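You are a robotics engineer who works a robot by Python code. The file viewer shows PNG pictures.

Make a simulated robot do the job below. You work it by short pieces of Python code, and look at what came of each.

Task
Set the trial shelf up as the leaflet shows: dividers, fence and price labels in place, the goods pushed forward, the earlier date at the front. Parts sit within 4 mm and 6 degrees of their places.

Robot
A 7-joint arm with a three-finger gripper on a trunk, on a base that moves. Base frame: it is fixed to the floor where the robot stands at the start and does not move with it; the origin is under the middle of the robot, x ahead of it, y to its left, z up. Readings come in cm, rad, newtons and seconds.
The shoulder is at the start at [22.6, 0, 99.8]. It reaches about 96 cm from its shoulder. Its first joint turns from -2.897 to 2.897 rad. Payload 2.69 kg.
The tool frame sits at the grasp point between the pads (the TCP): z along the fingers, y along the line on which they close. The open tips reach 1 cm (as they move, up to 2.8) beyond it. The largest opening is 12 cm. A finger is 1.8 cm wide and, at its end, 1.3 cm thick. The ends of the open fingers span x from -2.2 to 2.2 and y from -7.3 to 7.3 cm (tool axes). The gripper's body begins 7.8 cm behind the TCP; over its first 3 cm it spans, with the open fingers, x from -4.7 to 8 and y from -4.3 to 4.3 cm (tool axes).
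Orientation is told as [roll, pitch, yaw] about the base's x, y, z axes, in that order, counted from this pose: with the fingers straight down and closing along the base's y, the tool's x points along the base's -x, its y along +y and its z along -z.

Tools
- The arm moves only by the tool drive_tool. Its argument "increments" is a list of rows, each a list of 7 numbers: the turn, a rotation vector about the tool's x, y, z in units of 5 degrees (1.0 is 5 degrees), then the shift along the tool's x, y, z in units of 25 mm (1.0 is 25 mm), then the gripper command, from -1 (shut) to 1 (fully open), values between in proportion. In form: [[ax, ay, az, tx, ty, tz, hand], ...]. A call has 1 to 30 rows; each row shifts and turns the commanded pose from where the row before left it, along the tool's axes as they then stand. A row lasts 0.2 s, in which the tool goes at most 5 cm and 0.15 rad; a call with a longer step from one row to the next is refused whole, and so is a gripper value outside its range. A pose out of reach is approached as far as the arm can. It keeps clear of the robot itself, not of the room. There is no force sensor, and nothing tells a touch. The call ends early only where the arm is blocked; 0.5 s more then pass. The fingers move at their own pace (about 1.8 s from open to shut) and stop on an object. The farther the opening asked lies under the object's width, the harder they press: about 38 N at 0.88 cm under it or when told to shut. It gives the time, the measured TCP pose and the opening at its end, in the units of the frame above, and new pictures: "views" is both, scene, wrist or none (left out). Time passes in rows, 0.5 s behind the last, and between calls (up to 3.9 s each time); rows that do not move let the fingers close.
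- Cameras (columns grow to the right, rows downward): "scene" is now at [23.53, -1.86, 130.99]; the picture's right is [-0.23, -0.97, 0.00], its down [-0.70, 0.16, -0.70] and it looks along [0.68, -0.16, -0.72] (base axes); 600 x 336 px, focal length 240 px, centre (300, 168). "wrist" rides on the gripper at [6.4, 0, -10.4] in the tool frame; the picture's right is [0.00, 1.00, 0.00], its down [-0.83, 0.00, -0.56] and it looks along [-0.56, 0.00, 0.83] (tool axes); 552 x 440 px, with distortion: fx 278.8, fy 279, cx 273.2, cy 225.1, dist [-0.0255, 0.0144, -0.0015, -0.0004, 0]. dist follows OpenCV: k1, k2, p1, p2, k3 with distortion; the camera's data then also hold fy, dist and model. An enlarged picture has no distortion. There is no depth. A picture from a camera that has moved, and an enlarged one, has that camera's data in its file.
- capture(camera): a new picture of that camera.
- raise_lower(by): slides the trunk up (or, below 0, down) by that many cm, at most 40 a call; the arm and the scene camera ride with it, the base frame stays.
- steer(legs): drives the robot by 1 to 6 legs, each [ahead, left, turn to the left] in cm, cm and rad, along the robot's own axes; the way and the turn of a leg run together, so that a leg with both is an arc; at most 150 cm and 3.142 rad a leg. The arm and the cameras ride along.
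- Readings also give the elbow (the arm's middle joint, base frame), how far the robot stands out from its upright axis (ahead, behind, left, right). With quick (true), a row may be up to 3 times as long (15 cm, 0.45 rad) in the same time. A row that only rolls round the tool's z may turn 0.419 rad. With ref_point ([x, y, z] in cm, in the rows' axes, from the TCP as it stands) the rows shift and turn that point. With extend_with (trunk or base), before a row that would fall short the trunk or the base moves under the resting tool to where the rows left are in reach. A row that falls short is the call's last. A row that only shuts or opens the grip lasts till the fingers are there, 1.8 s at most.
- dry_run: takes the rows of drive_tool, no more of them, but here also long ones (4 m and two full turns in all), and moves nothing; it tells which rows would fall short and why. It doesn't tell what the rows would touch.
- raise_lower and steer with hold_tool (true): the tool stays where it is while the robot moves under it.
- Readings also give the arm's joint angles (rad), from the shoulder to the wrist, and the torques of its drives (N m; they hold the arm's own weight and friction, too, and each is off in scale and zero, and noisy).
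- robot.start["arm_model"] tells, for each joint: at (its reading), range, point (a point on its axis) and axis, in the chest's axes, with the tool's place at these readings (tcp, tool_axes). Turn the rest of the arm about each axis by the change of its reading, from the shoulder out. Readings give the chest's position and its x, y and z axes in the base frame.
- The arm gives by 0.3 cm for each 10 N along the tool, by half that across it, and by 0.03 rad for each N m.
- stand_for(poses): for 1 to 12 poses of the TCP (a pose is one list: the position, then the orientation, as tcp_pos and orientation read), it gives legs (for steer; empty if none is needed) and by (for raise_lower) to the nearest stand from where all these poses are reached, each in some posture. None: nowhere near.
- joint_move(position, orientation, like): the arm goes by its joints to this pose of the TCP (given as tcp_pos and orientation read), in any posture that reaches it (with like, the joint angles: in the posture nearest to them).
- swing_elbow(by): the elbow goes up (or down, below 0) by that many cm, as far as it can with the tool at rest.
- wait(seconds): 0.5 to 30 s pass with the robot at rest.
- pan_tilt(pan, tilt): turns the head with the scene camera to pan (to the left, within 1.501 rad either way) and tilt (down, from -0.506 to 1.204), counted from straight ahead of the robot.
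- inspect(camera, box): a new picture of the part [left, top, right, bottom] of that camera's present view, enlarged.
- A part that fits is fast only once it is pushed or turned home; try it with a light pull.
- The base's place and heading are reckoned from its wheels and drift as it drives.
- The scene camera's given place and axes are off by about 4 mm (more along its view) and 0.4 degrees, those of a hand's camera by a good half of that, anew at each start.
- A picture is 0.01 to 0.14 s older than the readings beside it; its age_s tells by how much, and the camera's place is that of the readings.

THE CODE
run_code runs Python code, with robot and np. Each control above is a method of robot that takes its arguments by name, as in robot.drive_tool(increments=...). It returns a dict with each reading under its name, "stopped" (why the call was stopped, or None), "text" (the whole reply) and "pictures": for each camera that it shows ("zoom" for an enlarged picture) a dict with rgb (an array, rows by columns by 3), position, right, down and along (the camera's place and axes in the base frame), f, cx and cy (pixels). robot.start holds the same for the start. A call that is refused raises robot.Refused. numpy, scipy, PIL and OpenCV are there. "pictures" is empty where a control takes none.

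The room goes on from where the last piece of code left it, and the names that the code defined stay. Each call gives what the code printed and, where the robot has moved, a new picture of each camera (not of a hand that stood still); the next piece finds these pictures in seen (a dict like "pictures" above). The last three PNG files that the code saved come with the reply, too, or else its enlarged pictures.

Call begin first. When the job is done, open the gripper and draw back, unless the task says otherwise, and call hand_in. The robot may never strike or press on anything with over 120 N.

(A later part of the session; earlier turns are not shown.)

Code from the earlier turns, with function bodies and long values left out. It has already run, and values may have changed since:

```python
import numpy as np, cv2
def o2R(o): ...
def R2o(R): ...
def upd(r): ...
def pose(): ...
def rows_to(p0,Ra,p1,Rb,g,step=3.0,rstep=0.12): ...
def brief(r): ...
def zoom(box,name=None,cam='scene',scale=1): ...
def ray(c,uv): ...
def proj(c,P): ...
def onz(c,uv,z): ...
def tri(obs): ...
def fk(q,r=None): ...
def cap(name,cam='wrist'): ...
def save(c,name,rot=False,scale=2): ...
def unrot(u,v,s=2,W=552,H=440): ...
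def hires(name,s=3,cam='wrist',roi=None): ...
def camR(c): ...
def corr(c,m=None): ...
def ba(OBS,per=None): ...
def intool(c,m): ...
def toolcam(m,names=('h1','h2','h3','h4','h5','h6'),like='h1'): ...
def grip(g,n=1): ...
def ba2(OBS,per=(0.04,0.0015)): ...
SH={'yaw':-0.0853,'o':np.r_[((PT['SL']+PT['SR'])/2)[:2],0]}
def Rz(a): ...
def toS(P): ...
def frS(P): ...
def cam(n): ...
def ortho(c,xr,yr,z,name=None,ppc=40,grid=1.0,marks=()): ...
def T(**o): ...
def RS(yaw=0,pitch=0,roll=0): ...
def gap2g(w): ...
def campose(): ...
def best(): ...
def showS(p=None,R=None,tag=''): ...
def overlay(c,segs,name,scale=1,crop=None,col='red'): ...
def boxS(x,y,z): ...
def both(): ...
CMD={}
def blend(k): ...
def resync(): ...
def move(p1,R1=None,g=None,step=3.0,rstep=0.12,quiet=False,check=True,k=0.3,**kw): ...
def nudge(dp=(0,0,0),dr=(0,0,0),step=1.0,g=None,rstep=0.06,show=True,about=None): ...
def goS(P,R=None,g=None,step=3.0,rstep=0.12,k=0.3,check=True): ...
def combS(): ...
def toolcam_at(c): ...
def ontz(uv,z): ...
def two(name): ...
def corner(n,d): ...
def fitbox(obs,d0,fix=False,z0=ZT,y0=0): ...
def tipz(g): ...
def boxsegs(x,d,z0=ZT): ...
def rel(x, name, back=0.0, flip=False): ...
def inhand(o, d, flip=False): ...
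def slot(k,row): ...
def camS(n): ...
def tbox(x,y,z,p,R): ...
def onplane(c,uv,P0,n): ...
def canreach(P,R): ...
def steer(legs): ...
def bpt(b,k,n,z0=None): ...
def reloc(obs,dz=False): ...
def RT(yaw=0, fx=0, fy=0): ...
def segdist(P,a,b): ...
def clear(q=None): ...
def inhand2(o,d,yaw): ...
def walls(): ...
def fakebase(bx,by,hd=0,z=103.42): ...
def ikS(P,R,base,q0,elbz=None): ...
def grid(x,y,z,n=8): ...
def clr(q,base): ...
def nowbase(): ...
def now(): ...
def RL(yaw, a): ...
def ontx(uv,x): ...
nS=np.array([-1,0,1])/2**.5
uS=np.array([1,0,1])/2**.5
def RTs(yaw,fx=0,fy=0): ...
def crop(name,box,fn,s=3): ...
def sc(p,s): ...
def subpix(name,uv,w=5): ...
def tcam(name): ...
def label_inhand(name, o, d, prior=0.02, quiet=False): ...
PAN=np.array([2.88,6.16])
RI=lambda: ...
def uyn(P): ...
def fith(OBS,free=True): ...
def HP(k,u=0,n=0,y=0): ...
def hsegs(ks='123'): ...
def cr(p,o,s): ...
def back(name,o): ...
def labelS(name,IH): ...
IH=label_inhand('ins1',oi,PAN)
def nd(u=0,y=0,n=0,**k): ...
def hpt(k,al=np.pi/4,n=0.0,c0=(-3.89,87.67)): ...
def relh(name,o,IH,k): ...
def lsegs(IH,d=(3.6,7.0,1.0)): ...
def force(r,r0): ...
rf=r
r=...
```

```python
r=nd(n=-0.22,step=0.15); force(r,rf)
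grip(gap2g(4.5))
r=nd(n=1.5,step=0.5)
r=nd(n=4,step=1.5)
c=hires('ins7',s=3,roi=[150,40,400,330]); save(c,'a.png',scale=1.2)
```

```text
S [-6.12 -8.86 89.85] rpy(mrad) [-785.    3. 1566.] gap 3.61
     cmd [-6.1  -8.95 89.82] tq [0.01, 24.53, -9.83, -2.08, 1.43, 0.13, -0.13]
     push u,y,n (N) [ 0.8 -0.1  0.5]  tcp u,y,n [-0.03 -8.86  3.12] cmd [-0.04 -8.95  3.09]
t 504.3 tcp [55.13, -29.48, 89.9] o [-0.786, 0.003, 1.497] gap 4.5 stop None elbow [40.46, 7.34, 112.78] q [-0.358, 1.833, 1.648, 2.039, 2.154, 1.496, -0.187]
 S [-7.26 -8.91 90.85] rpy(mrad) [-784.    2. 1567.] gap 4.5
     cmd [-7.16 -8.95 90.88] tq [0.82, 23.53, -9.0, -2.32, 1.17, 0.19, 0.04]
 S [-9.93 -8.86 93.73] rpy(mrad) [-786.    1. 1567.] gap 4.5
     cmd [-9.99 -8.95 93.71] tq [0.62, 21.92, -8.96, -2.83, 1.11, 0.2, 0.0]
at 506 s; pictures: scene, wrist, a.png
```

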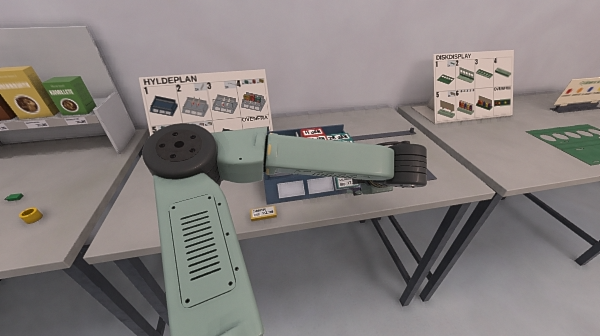

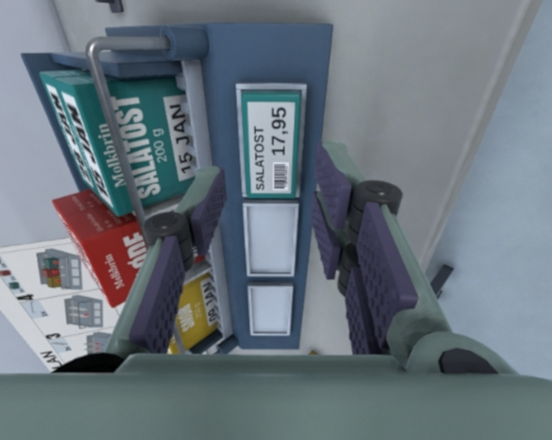

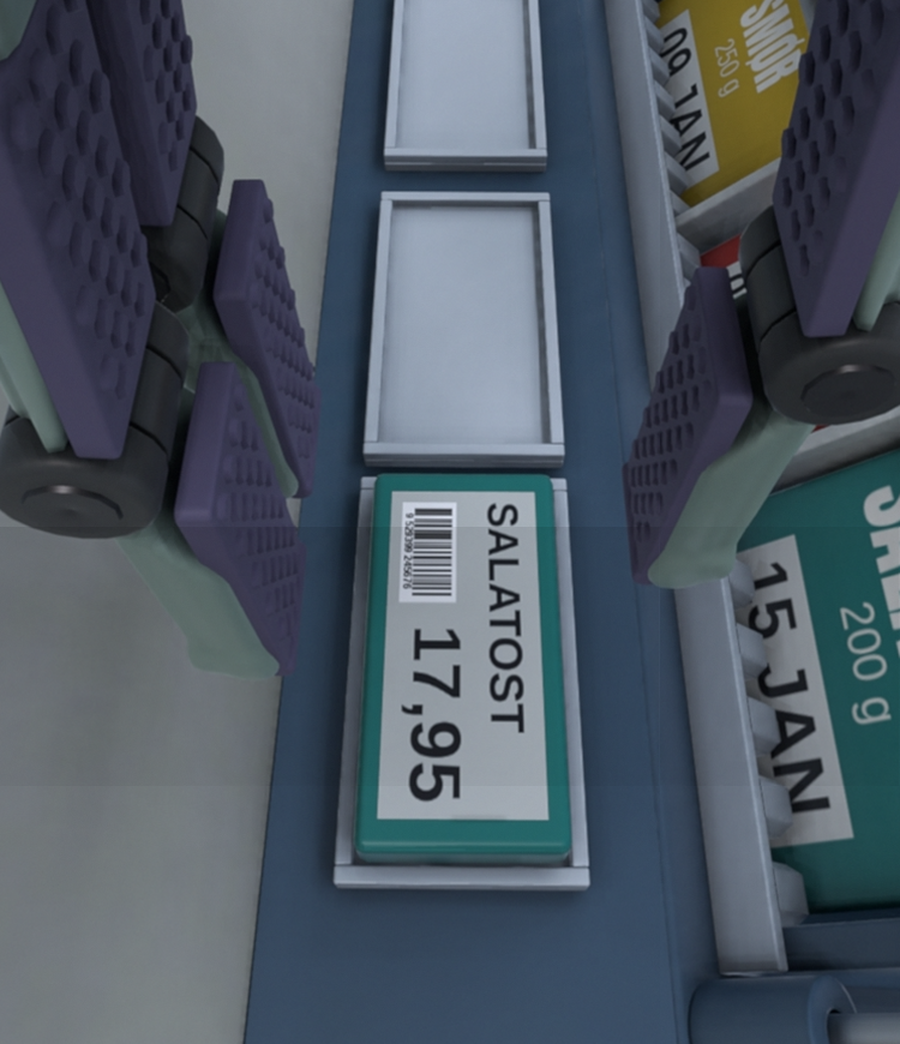

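```python
r=goS([-13,-3,99],RT(np.pi/2,0.6))
r=goS([-9,20,101],RT(np.pi/2,0.15),g=gap2g(5.5))
r=goS([6.8,37,97],RT(np.pi/2))
r=goS([6.8,37,92],RT(np.pi/2),step=1.5)
c=hires('lr1',roi=[150,60,400,260]); save(c,'a.png',scale=1.5)
```

```text
S [-12.9   -3.04  99.12] rpy(mrad) [-599.    7. 1571.] gap 4.5
   q [-0.57  1.91  1.3   2.16  1.74  1.63 -0.05] elbow [-27.  33. 116.] stop None
 S [ -9.08  20.05 101.1 ] rpy(mrad) [-155.    3. 1572.] gap 5.51
   q [-1.01  1.81  1.2   1.84  1.35  1.76  0.67] elbow [-36.  46. 113.] stop None
 S [ 6.91 36.96 97.01] rpy(mrad) [   5.    5. 1568.] gap 5.51
   q [-0.71  1.8   1.47  0.81  1.47  1.8   1.45] elbow [-28.  38. 112.] stop None
 S [ 6.8  37.03 92.09] rpy(mrad) [   2.    0. 1569.] gap 5.51
   q [-0.76  1.73  1.49  0.91  1.49  1.73  1.4 ] elbow [-29.  40. 109.] stop None
at 513 s; pictures: scene, wrist, a.png
```

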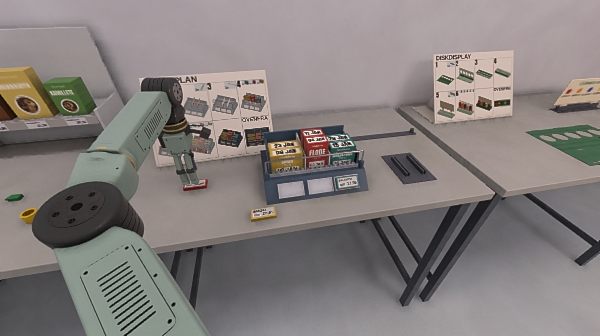

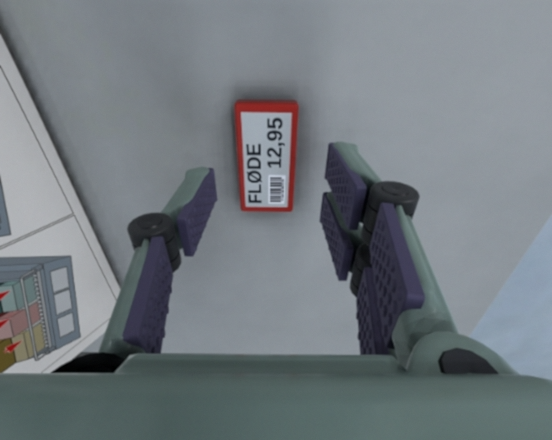

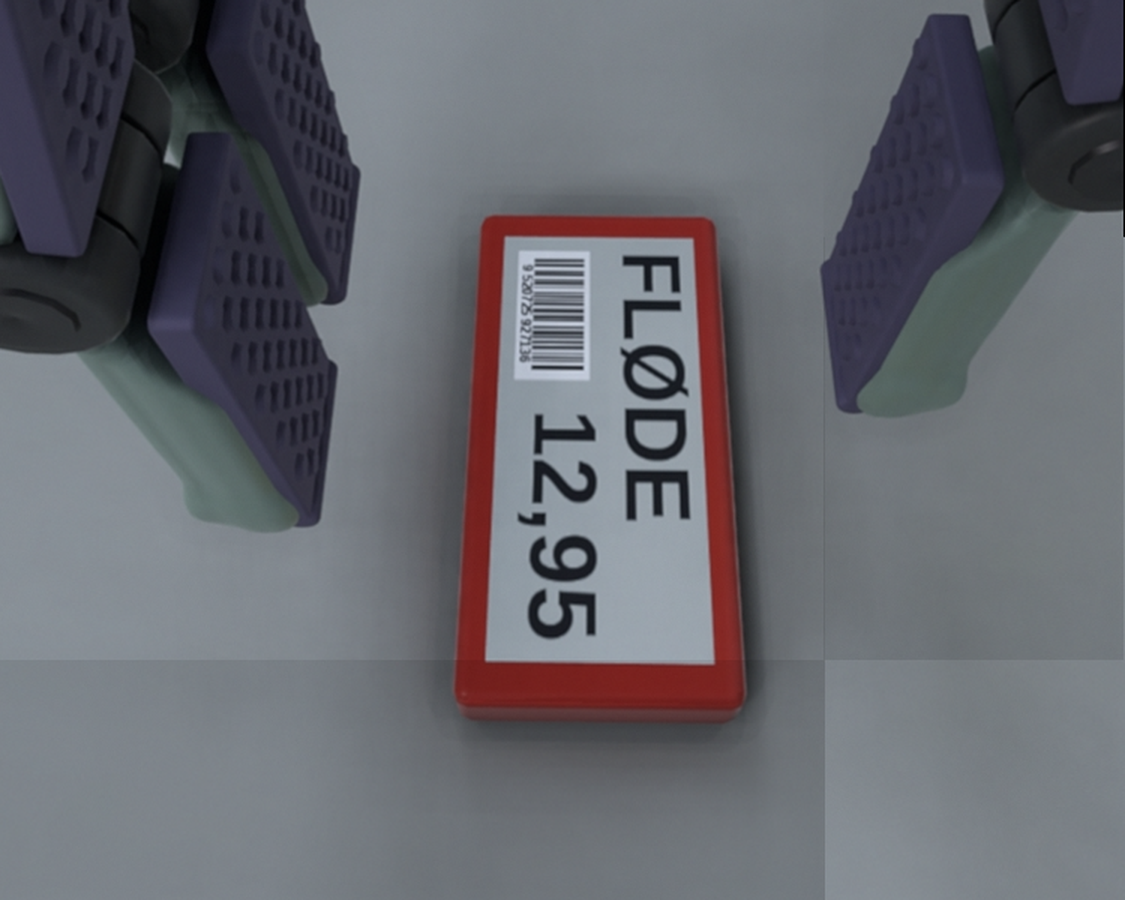

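```python
def to_grip(name,pts,s,above=1.4):
    o={k:subpix(name,sc(v,s)) for k,v in pts.items()}
    p,Rb=label_inhand(name,o,PAN,prior=0.01)
    pt,Rt=toolcam_at(cam(name));Q=Rz(SH['yaw'])
    c=toS(pt+Rt@p);Rl=Q.T@Rt@Rb;yaw=np.arctan2(Rl[1,0],Rl[0,0]);print('label face',c.round(2),'yaw',round(yaw,3))
    return c,yaw
cl,yw=to_grip('lr1',dict(FL=(504,236),BL=(693,238),BR=(714,664),FR=(485,661)),1.5)
r=goS([cl[0],cl[1]-0.06,89.5],RT(np.pi/2+yw),g=gap2g(4.8),step=1.0)
c=hires('lr2',roi=[150,60,400,260]); save(c,'a.png',scale=1.2)
```

```text
face centre in tool [-0.32 -0.24  6.4 ] rot mrad [ 0. -0.  4.] rms 0.12
label face [ 6.94 37.34 85.69] yaw -0.006
 S [ 6.97 37.21 89.51] rpy(mrad) [   0.    2. 1569.] gap 4.8
   q [-0.76  1.7   1.51  0.93  1.5   1.7   1.4 ] elbow [-29.  40. 108.] stop None
at 514 s; pictures: scene, wrist, a.png
```

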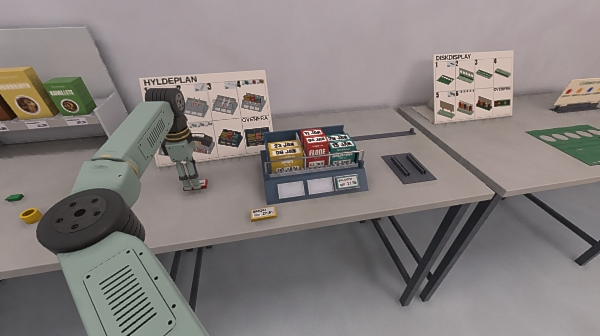

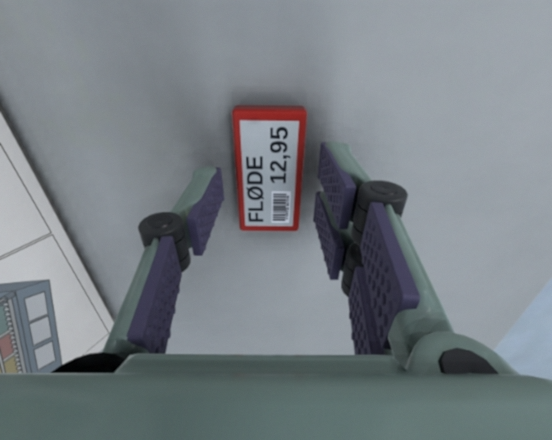

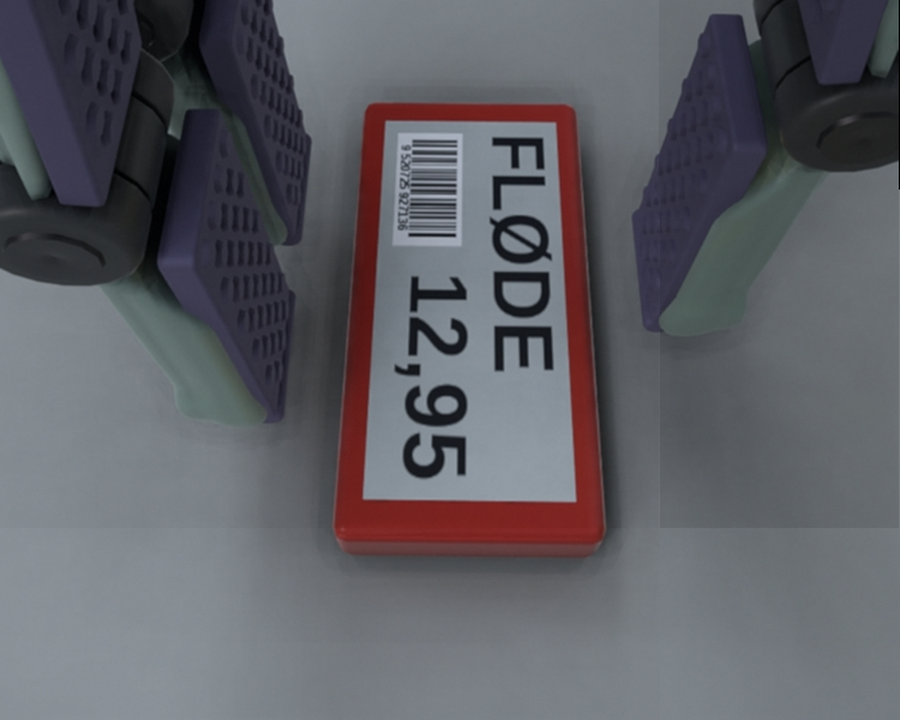

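```python
o={k:subpix('lr2',sc(v,1.2)) for k,v in dict(FL=(385,121),BL=(556,123),BR=(577,502),FR=(363,499)).items()}
p,Rb=label_inhand('lr2',o,PAN,prior=0.01)
r=nudge((-p[1],-(p[0]+0.06),-(p[2]-2.37)),step=0.4)
grip(gap2g(3.8)); grip(gap2g(2.7))
r=nudge((0,0,1.0),step=0.4)
r=nudge((0,0,4.0),step=1.0)
c=hires('lr3',roi=[150,60,400,260]); save(c,'a.png',scale=1.2)
```

```text
face centre in tool [-0.17 -0.04  3.81] rot mrad [0. 0. 3.] rms 0.1
 S [ 7.01 37.39 88.14] rpy(mrad) [   2.    1. 1570.] gap 4.8
     cmd [ 6.99 37.36 88.06] tq [-0.52, 36.39, -7.43, -0.16, -0.16, -0.06, 0.0]
t 515.5 tcp [71.45, 15.76, 88.2] o [0.003, 0.002, 1.501] gap 3.77 stop None elbow [35.84, 21.23, 107.92] q [-0.768, 1.679, 1.52, 0.935, 1.513, 1.677, 1.396]
t 516.3 tcp [71.45, 15.76, 88.2] o [0.003, 0.002, 1.501] gap 3.6 stop None elbow [35.84, 21.23, 107.92] q [-0.768, 1.679, 1.52, 0.935, 1.513, 1.677, 1.396]
 S [ 6.95 37.47 89.09] rpy(mrad) [   1.    1. 1570.] gap 3.6
     cmd [ 6.99 37.36 89.06] tq [0.69, 36.36, -7.57, -1.15, -0.17, 0.05, 0.04]
 S [ 7.02 37.4  93.05] rpy(mrad) [   1.    1. 1570.] gap 3.6
     cmd [ 6.99 37.36 93.06] tq [0.57, 36.24, -6.93, -1.28, -0.19, 0.08, 0.01]
at 518 s; pictures: scene, wrist, a.png
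```

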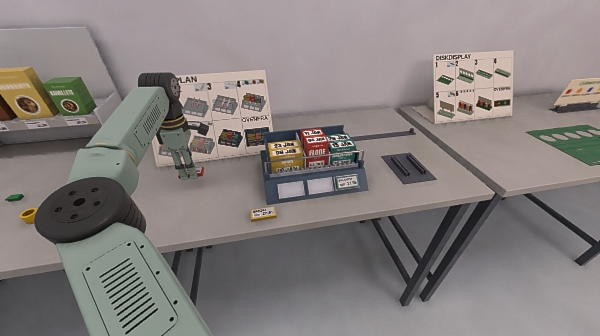

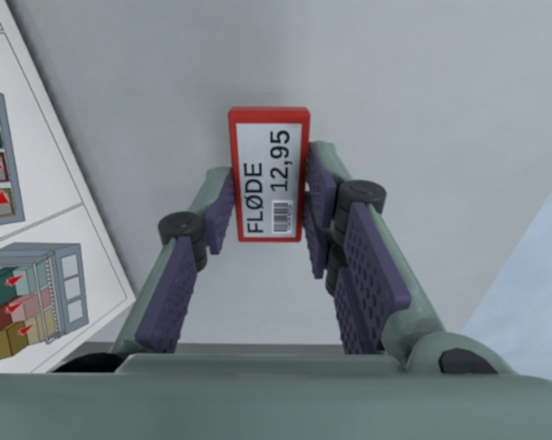

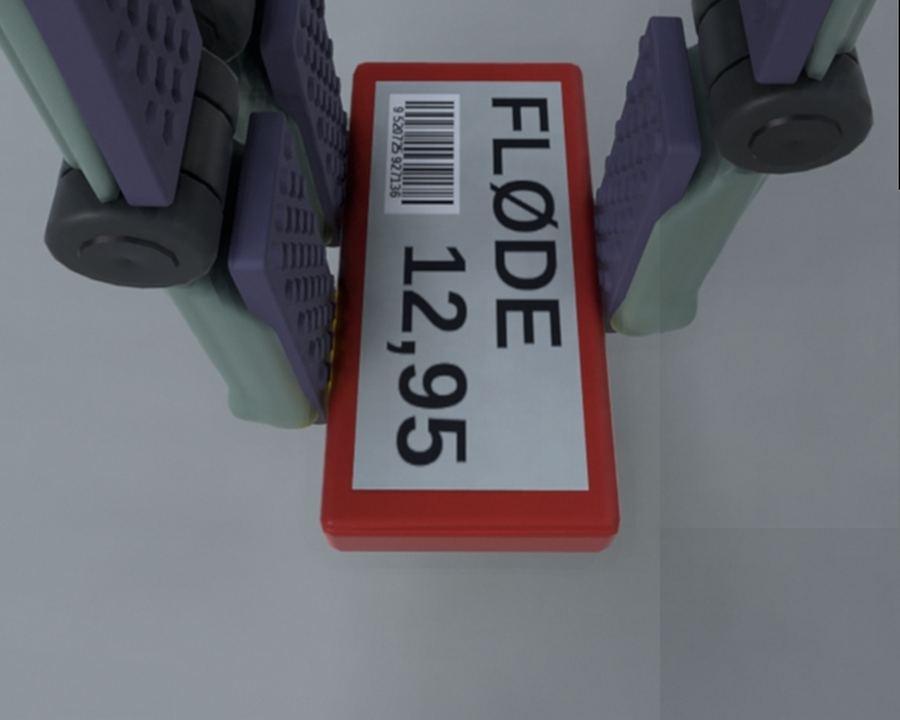

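```python
o={k:subpix('lr3',sc(v,1.2)) for k,v in dict(FL=(375,81),BL=(561,82),BR=(588,490),FR=(352,489)).items()}
IHr=label_inhand('lr3',o,PAN)
dy=IHr[0][0]+0.06
r=goS([0,33,100],RT(np.pi/2,0.05))
r=goS([-11,18,100],RT(np.pi/2,0.3))
r=goS([-12,3,97],RT(np.pi/2,0.7))
r=goS(HP('2',-0.04,8,0.05+dy),RI())
r=goS(HP('2',-0.04,4.4,0.05+dy),RI(),step=1.0)
c=hires('inr1',s=4,roi=[190,70,350,330]); save(c,'a.png',scale=1.0)
crop('inr1',(120,780,520,960),'b.png',3)
```

```text
face centre in tool [ 0.04 -0.01  2.37] rot mrad [ 2.  2. -5.] rms 0.09
 S [ -0.02  33.14 100.08] rpy(mrad) [ -47.   -1. 1571.] gap 3.6
   q [-0.95  1.84  1.37  1.31  1.38  1.78  1.15] elbow [-34.  44. 114.] stop None
 S [-11.06  17.9   99.98] rpy(mrad) [-304.   -5. 1570.] gap 3.6
   q [-1.09  1.86  1.21  2.05  1.41  1.59  0.55] elbow [-38.  47. 115.] stop None
 S [-12.05   3.01  96.87] rpy(mrad) [-697.   -6. 1573.] gap 3.6
   q [-0.76  1.91  1.36  2.31  1.88  1.52 -0.05] elbow [-30.  39. 116.] stop None
 S [-9.54 -0.63 93.11] rpy(mrad) [-785.   -2. 1567.] gap 3.6
   q [-0.63  1.88  1.53  2.27  2.09  1.49 -0.16] elbow [-27.  35. 115.] stop None
 S [-6.95 -0.54 90.7 ] rpy(mrad) [-783.   -2. 1567.] gap 3.6
   q [-0.61  1.85  1.6   2.21  2.16  1.44 -0.14] elbow [-27.  35. 113.] stop None
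at 526 s; pictures: scene, wrist, a.png, b.png
```

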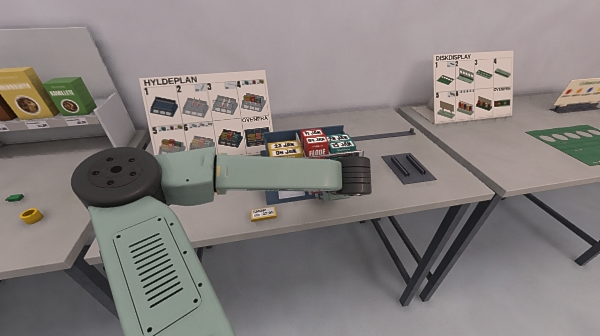

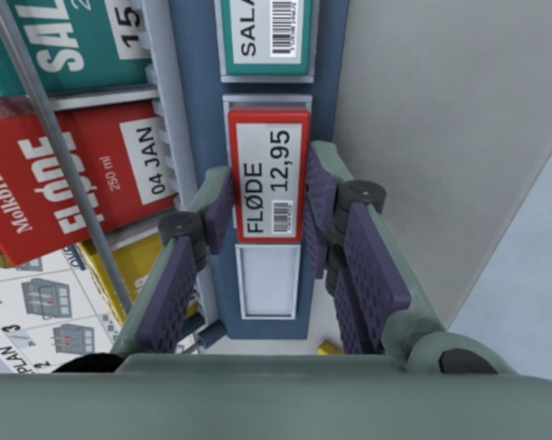

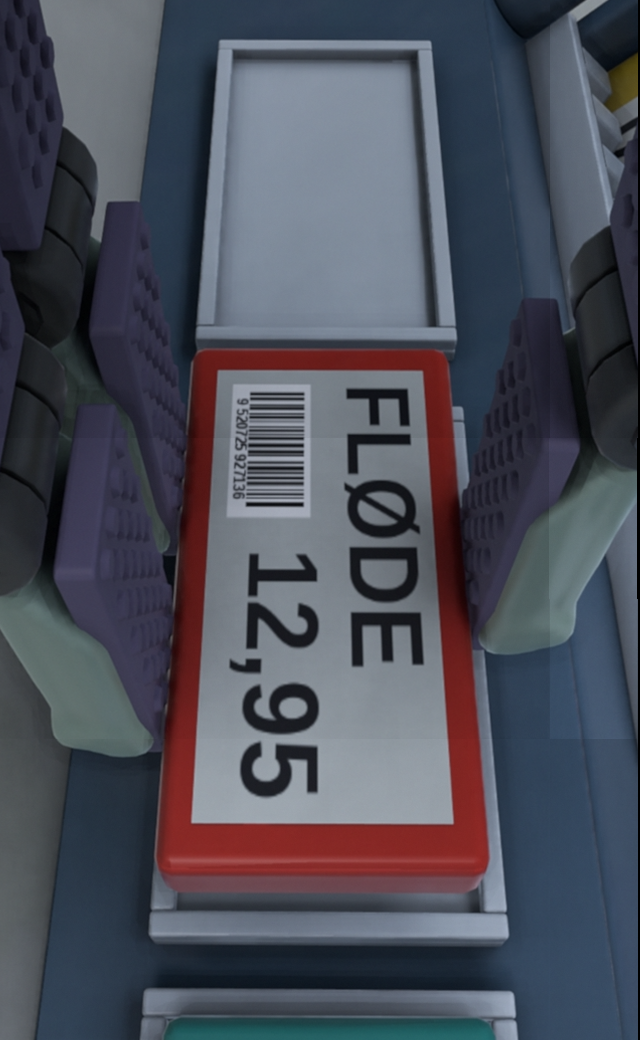

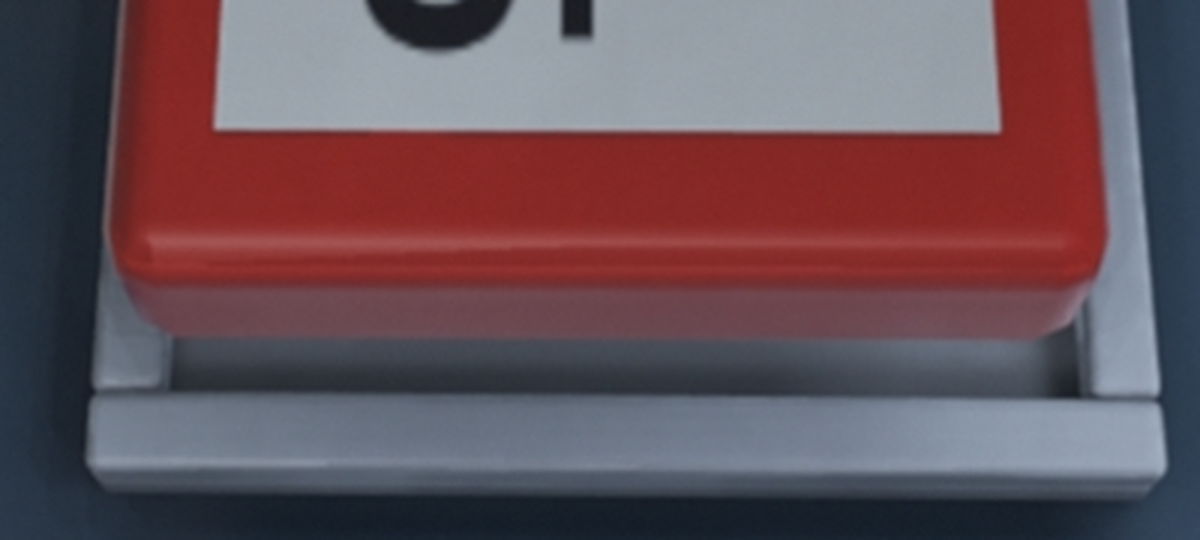

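```python
O5={k:cr(v,(120,780),3) for k,v in {'3BR':(17,395),'3TR':(1181,405),'3BRi':(104,320),'3TRi':(1096,330)}.items()}
O5.update({k:cr(v,(150,300),3) for k,v in {'2BR':(88,85),'2TR':(936,90),'2BRi':(149,43),'2TRi':(877,50),'3BL':(79,176),'3TL':(947,182)}.items()})
d0,_=relh('ins5',O5,IH,'3')
oi={k:subpix('inr1',v) for k,v in dict(FL=(218,370),BL=(423,371),BR=(454,824),FR=(191,823)).items()}
IHr=label_inhand('inr1',oi,PAN)
OR={k:cr(v,(120,780),3) for k,v in {'2BR':(86,460),'2TR':(1167,469),'2BRi':(164,391),'2TRi':(1091,398)}.items()}
OR.update({k:np.array(v,float) for k,v in {'1BL':(219,40),'1TL':(431,41),'1BLi':(232,49),'1TLi':(417,50),'1BR':(196,340),'1TR':(457,341),'1BRi':(215,325),'1TRi':(438,327),'2TL':(464,406),'3BL':(143,989),'3TL':(515,991)}.items()})
d,rv=relh('inr1',OR,IHr,'2')
```

```text
label vs pocket u,y,n [ 0.    0.16 -0.32] rot mrad [-6.  1.  3.] rms 0.8 shift [-0.1   0.08 -0.01]
face centre in tool [ 0.03 -0.01  2.39] rot mrad [ 2.  1. -4.] rms 0.07
label vs pocket u,y,n [-0.11  0.1   0.86] rot mrad [3. 1. 4.] rms 0.9 shift [-0.09  0.13  0.14]
at 526 s; pictures: none, as the robot has not moved
```

```python
r=nd(u=0.11,y=0.04,n=-0.7,step=0.25); rf=r; force(r,rf)
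c=hires('inr2',s=4,roi=[190,70,350,330]); save(c,'a.png',scale=1.0)
crop('inr2',(120,780,520,960),'b.png',3)
```

```text
S [-6.48 -0.48 90.25] rpy(mrad) [-783.   -1. 1575.] gap 3.6
     cmd [-6.43 -0.56 90.32] tq [0.57, 21.56, -9.29, -2.09, 1.29, 0.11, 0.0]
     push u,y,n (N) [0. 0. 0.]  tcp u,y,n [-0.01 -0.48  3.66] cmd [ 0.07 -0.56  3.67]
at 527 s; pictures: scene, wrist, a.png, b.png
```

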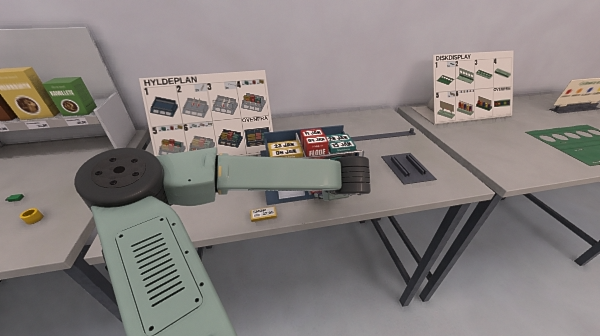

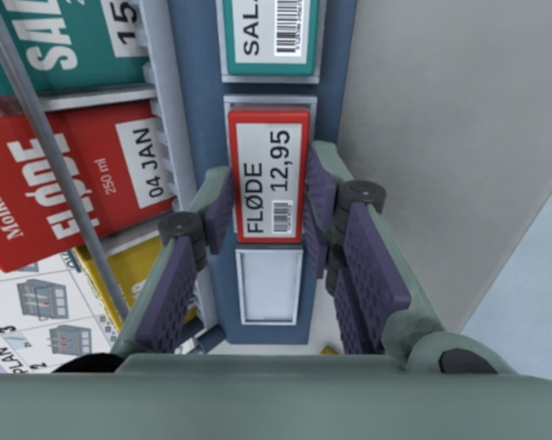

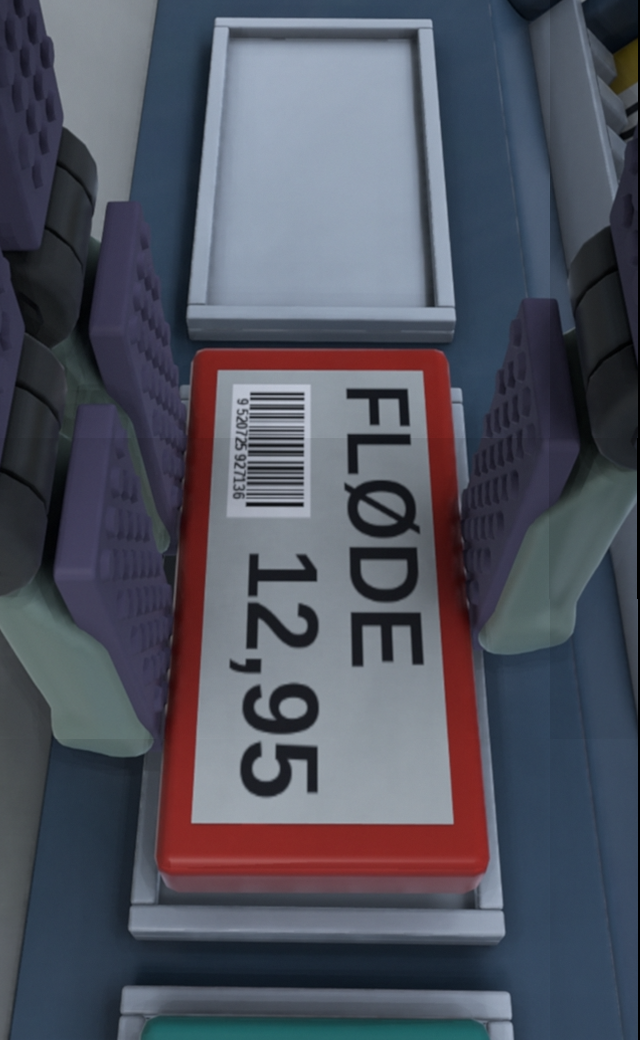

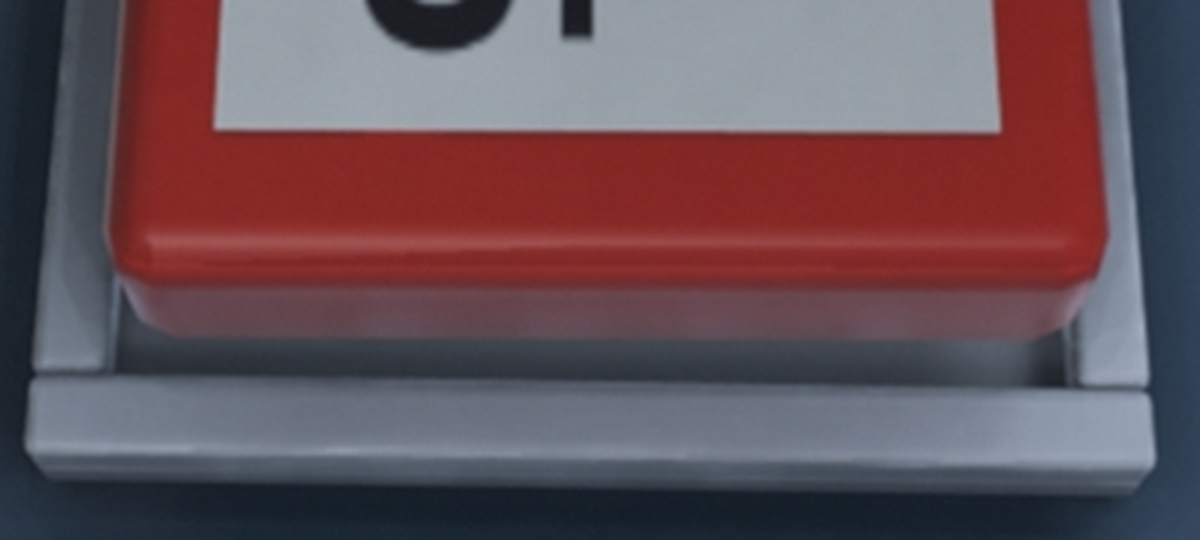

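```python
r=nudge(uS*-0.02+[0,-0.04,0],dr=nS*-0.008,step=0.2)
r=nd(n=-0.2,step=0.15); rf=r; force(r,rf)
c=hires('inr3',s=4,roi=[190,70,350,330]); save(c,'a.png',scale=1.0)
crop('inr3',(120,780,520,960),'b.png',3)
```

```text
S [-6.41 -0.64 90.31] rpy(mrad) [-786.  -10. 1566.] gap 3.6
     cmd [-6.45 -0.6  90.31] tq [0.75, 22.72, -8.61, -2.7, 1.17, 0.22, 0.0]
 S [-6.39 -0.64 90.09] rpy(mrad) [-785.   -9. 1565.] gap 3.6
     cmd [-6.31 -0.6  90.16] tq [0.36, 21.86, -9.0, -2.72, 1.27, 0.29, -0.08]
     push u,y,n (N) [0. 0. 0.]  tcp u,y,n [-0.06 -0.64  3.48] cmd [ 0.05 -0.6   3.47]
at 528 s; pictures: scene, wrist, a.png, b.png
```

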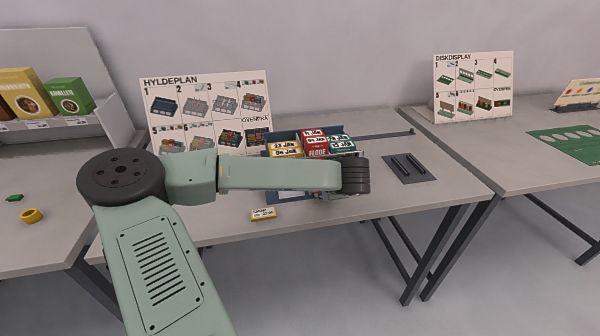

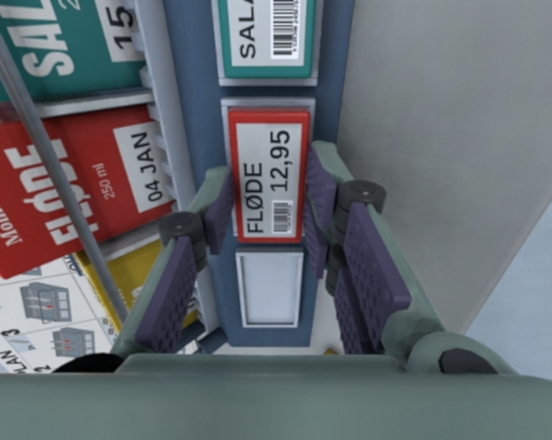

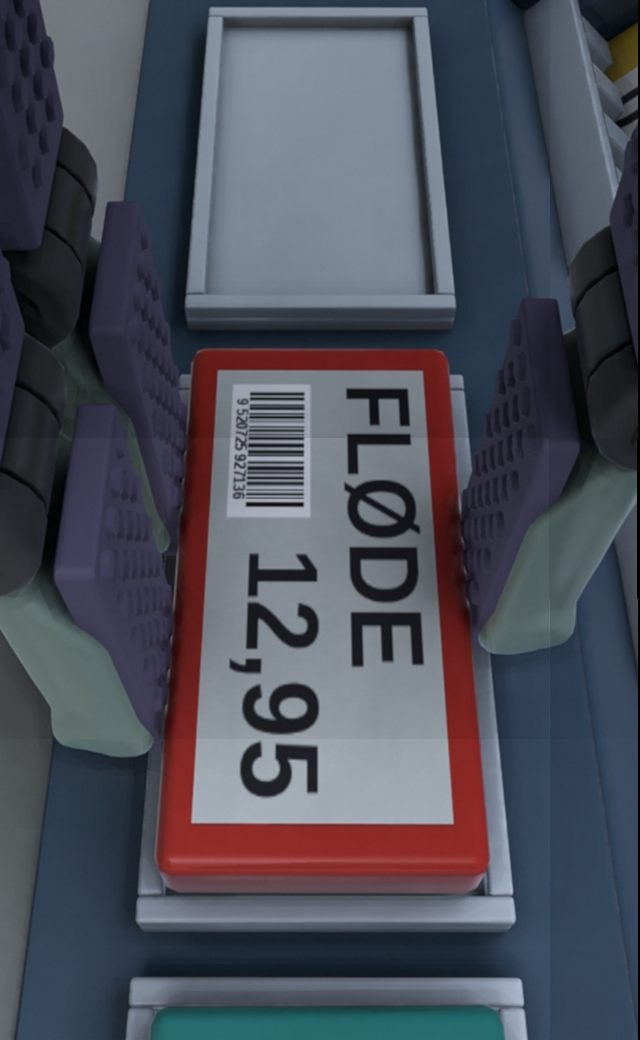

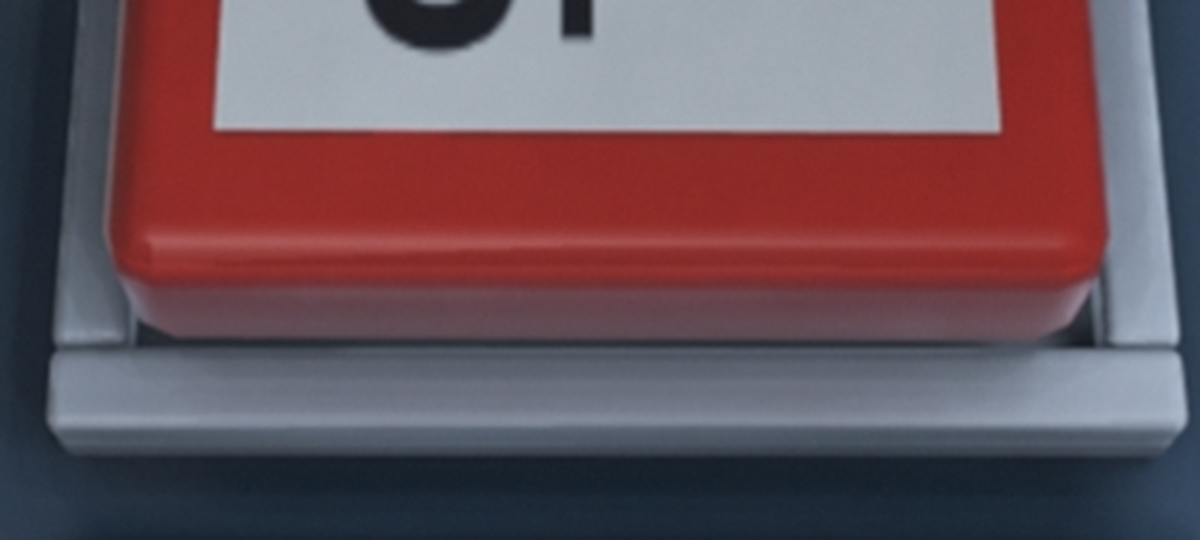

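```python
r=nd(u=0.025,y=0.04,n=-0.1,step=0.15); force(r,rf)
for i in range(3):
    r=nd(n=-0.15,step=0.15); force(r,rf)
c=hires('inr4',s=4,roi=[190,70,350,330]); save(c,'a.png',scale=1.0)
crop('inr4',(120,780,520,960),'b.png',3)
```

```text
S [-6.33 -0.56 90.08] rpy(mrad) [-786.   -9. 1566.] gap 3.6
     cmd [-6.22 -0.56 90.11] tq [-0.26, 21.92, -8.73, -2.08, 1.35, 0.07, 0.06]
     push u,y,n (N) [-0.  -0.7 -0.6]  tcp u,y,n [-0.02 -0.56  3.42] cmd [ 0.08 -0.56  3.37]
 S [-6.19 -0.59 89.96] rpy(mrad) [-786.   -9. 1566.] gap 3.6
     cmd [-6.11 -0.56 90.  ] tq [0.81, 21.77, -9.23, -2.61, 1.28, 0.11, 0.06]
     push u,y,n (N) [-0.  -0.8  0.1]  tcp u,y,n [-0.01 -0.59  3.25] cmd [ 0.08 -0.56  3.22]
 S [-6.1  -0.57 89.86] rpy(mrad) [-785.  -10. 1565.] gap 3.6
     cmd [-6.01 -0.56 89.9 ] tq [-0.64, 21.69, -9.24, -3.0, 1.28, -0.18, 0.1]
     push u,y,n (N) [ 0.1 -1.5 -2.1]  tcp u,y,n [-0.01 -0.57  3.11] cmd [ 0.08 -0.56  3.07]
 S [-6.05 -0.61 89.88] rpy(mrad) [-785.   -5. 1563.] gap 3.6
     cmd [-5.9  -0.56 89.79] tq [1.18, 21.07, -8.14, -3.51, 1.41, 0.04, -0.07]
     push u,y,n (N) [ 0.3 -1.4 -4.2]  tcp u,y,n [ 0.03 -0.61  3.1 ] cmd [ 0.08 -0.56  2.92]
at 530 s; pictures: scene, wrist, a.png, b.png
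```

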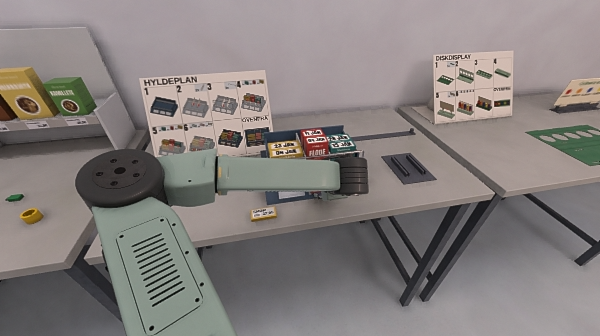

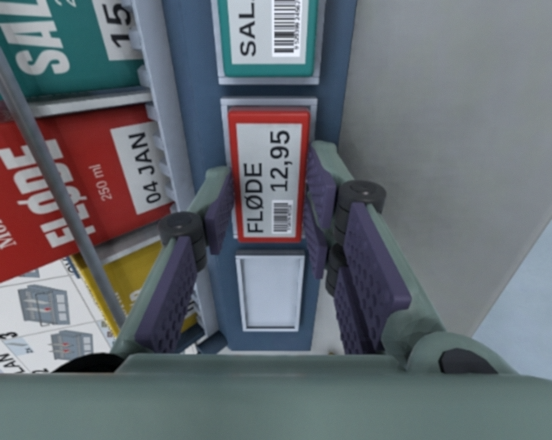

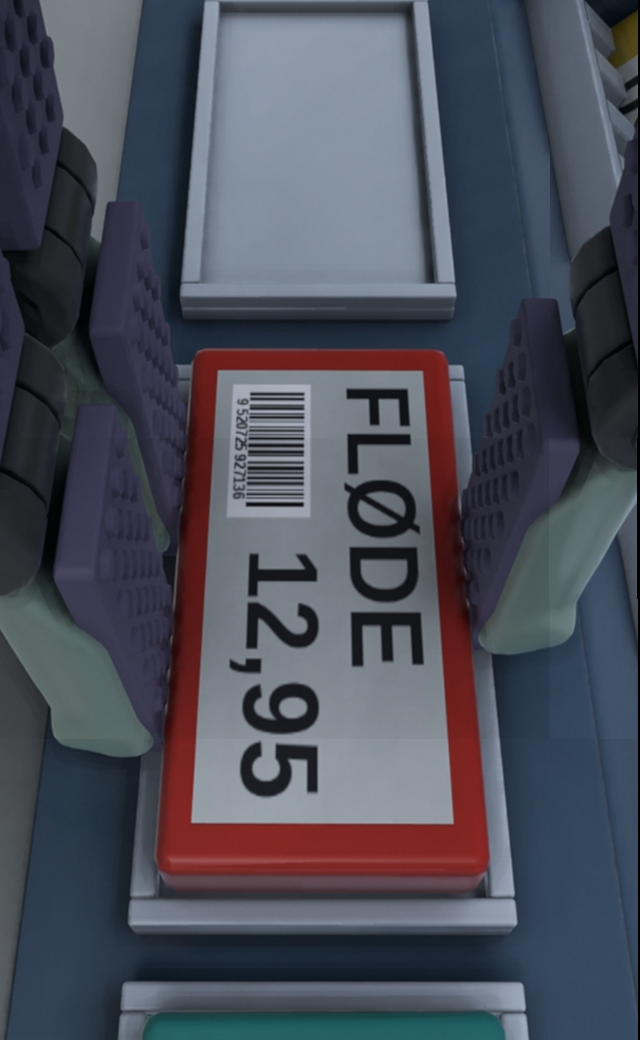

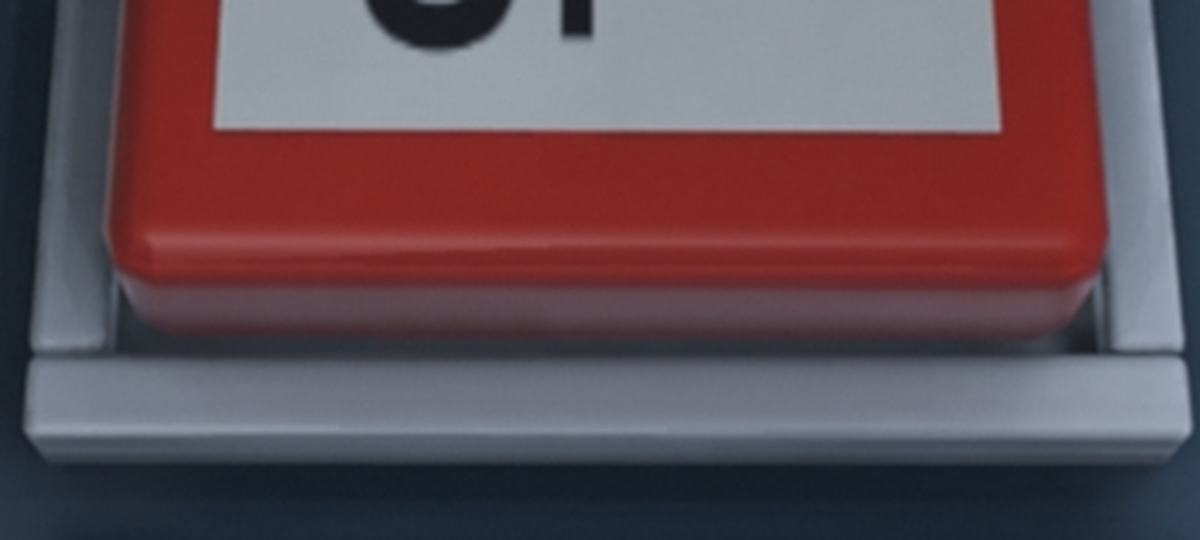

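```python
r=nd(n=-0.15,step=0.15); force(r,rf)
r=nd(n=0.33,step=0.15); force(r,rf)
for i in range(2):
    r=nd(n=0.11,step=0.11); force(r,rf)
c=hires('inr5',s=4,roi=[190,70,350,330])
crop('inr5',(120,780,520,960),'b.png',3)
```

```text
S [-6.05 -0.61 89.88] rpy(mrad) [-785.   -5. 1563.] gap 3.6
     cmd [-5.79 -0.56 89.69] tq [1.16, 20.59, -7.24, -4.07, 1.57, -0.02, -0.08]
     push u,y,n (N) [ 0.8 -1.8 -7.6]  tcp u,y,n [ 0.03 -0.61  3.1 ] cmd [ 0.08 -0.56  2.77]
 S [-6.05 -0.61 89.88] rpy(mrad) [-785.   -5. 1562.] gap 3.6
     cmd [-6.03 -0.56 89.92] tq [0.55, 22.9, -9.7, -3.59, 1.68, 0.08, -0.01]
     push u,y,n (N) [ 1.9 -1.  -0.5]  tcp u,y,n [ 0.04 -0.61  3.1 ] cmd [ 0.08 -0.56  3.1 ]
 S [-6.06 -0.61 89.88] rpy(mrad) [-785.   -7. 1563.] gap 3.6
     cmd [-6.11 -0.56 90.  ] tq [1.24, 23.58, -10.65, -1.76, 1.74, -0.33, -0.03]
     push u,y,n (N) [ 1.6 -2.5  3.4]  tcp u,y,n [ 0.03 -0.61  3.1 ] cmd [ 0.08 -0.56  3.21]
 S [-6.05 -0.61 89.88] rpy(mrad) [-785.   -7. 1563.] gap 3.6
     cmd [-6.18 -0.56 90.08] tq [2.73, 24.28, -10.76, -2.05, 1.45, 0.12, -0.08]
     push u,y,n (N) [ 0.8 -1.   6.2]  tcp u,y,n [ 0.04 -0.61  3.09] cmd [ 0.08 -0.56  3.32]
at 531 s; pictures: scene, wrist, b.png
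```

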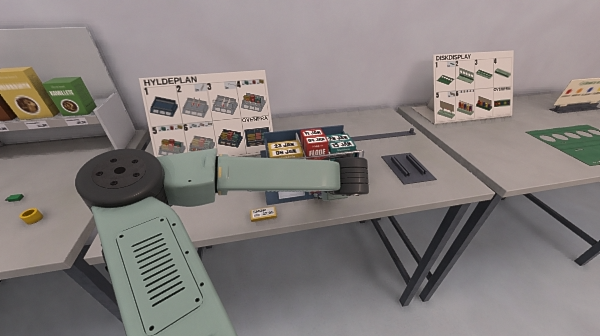

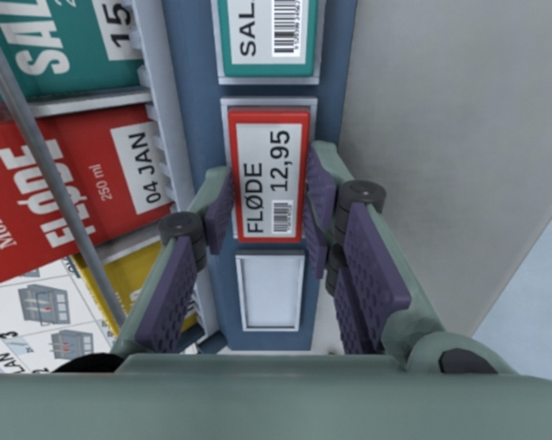

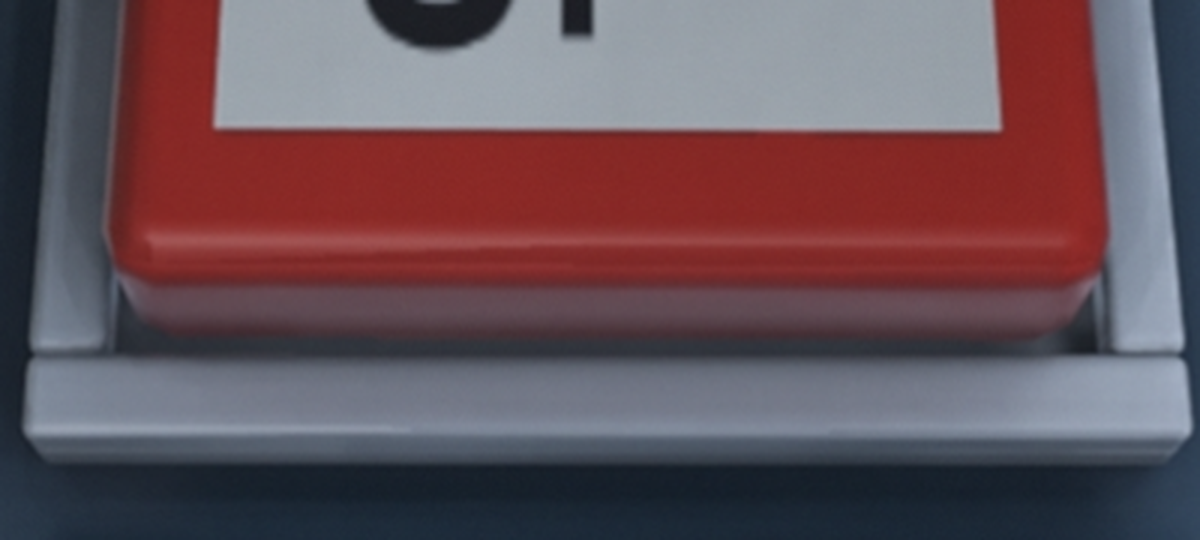

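```python
r=nd(n=-0.24,step=0.15); force(r,rf)
grip(gap2g(4.5))
r=nd(n=1.5,step=0.5)
r=nd(n=4.5,step=1.5)
c=hires('inr6',s=3,roi=[150,0,400,330]); save(c,'b.png',scale=1.0)
r=goS([-12,8,98],RT(np.pi/2,0.45),g=gap2g(5.0))
r=goS([-9.66,17.1,97],RT(np.pi/2+0.02))
r=goS([-9.66,17.1,92],RT(np.pi/2+0.02),step=1.5)
c=hires('ly1',roi=[150,60,400,260]); save(c,'a.png',scale=1.5)
```

```text
S [-6.05 -0.62 89.87] rpy(mrad) [-786.   -7. 1564.] gap 3.6
     cmd [-6.01 -0.56 89.91] tq [2.79, 21.71, -9.59, -2.56, 1.59, -0.63, -0.03]
     push u,y,n (N) [ 0.7 -4.2 -1.4]  tcp u,y,n [ 0.03 -0.62  3.09] cmd [ 0.08 -0.56  3.08]
t 532.5 tcp [55.75, -21.35, 89.92] o [-0.786, -0.007, 1.494] gap 4.54 stop None elbow [37.98, 15.46, 112.88] q [-0.604, 1.838, 1.625, 2.19, 2.178, 1.426, -0.124]
 S [-7.08 -0.56 90.98] rpy(mrad) [-786.   -8. 1564.] gap 4.54
     cmd [-7.07 -0.56 90.97] tq [0.11, 21.65, -8.92, -2.9, 1.07, 0.22, -0.05]
 S [-10.39  -0.56  94.12] rpy(mrad) [-785.   -8. 1564.] gap 4.54
     cmd [-10.26  -0.56  94.15] tq [0.9, 20.47, -8.45, -2.95, 1.13, 0.14, -0.05]
 S [-12.14   7.95  97.91] rpy(mrad) [-454.    8. 1576.] gap 4.99
   q [-0.89  1.86  1.25  2.19  1.59  1.54  0.21] elbow [-33.  42. 115.] stop None
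 S [-9.74 17.13 96.92] rpy(mrad) [  -2.    0. 1590.] gap 4.99
   q [-0.92  1.8   1.31  1.8   1.28  1.76  0.61] elbow [-33.  43. 113.] stop None
 S [-9.61 17.   92.12] rpy(mrad) [  -3.   -1. 1589.] gap 4.99
   q [-0.93  1.74  1.39  1.85  1.35  1.69  0.6 ] elbow [-33.  44. 110.] stop None
at 538 s; pictures: scene, wrist, b.png, a.png
```

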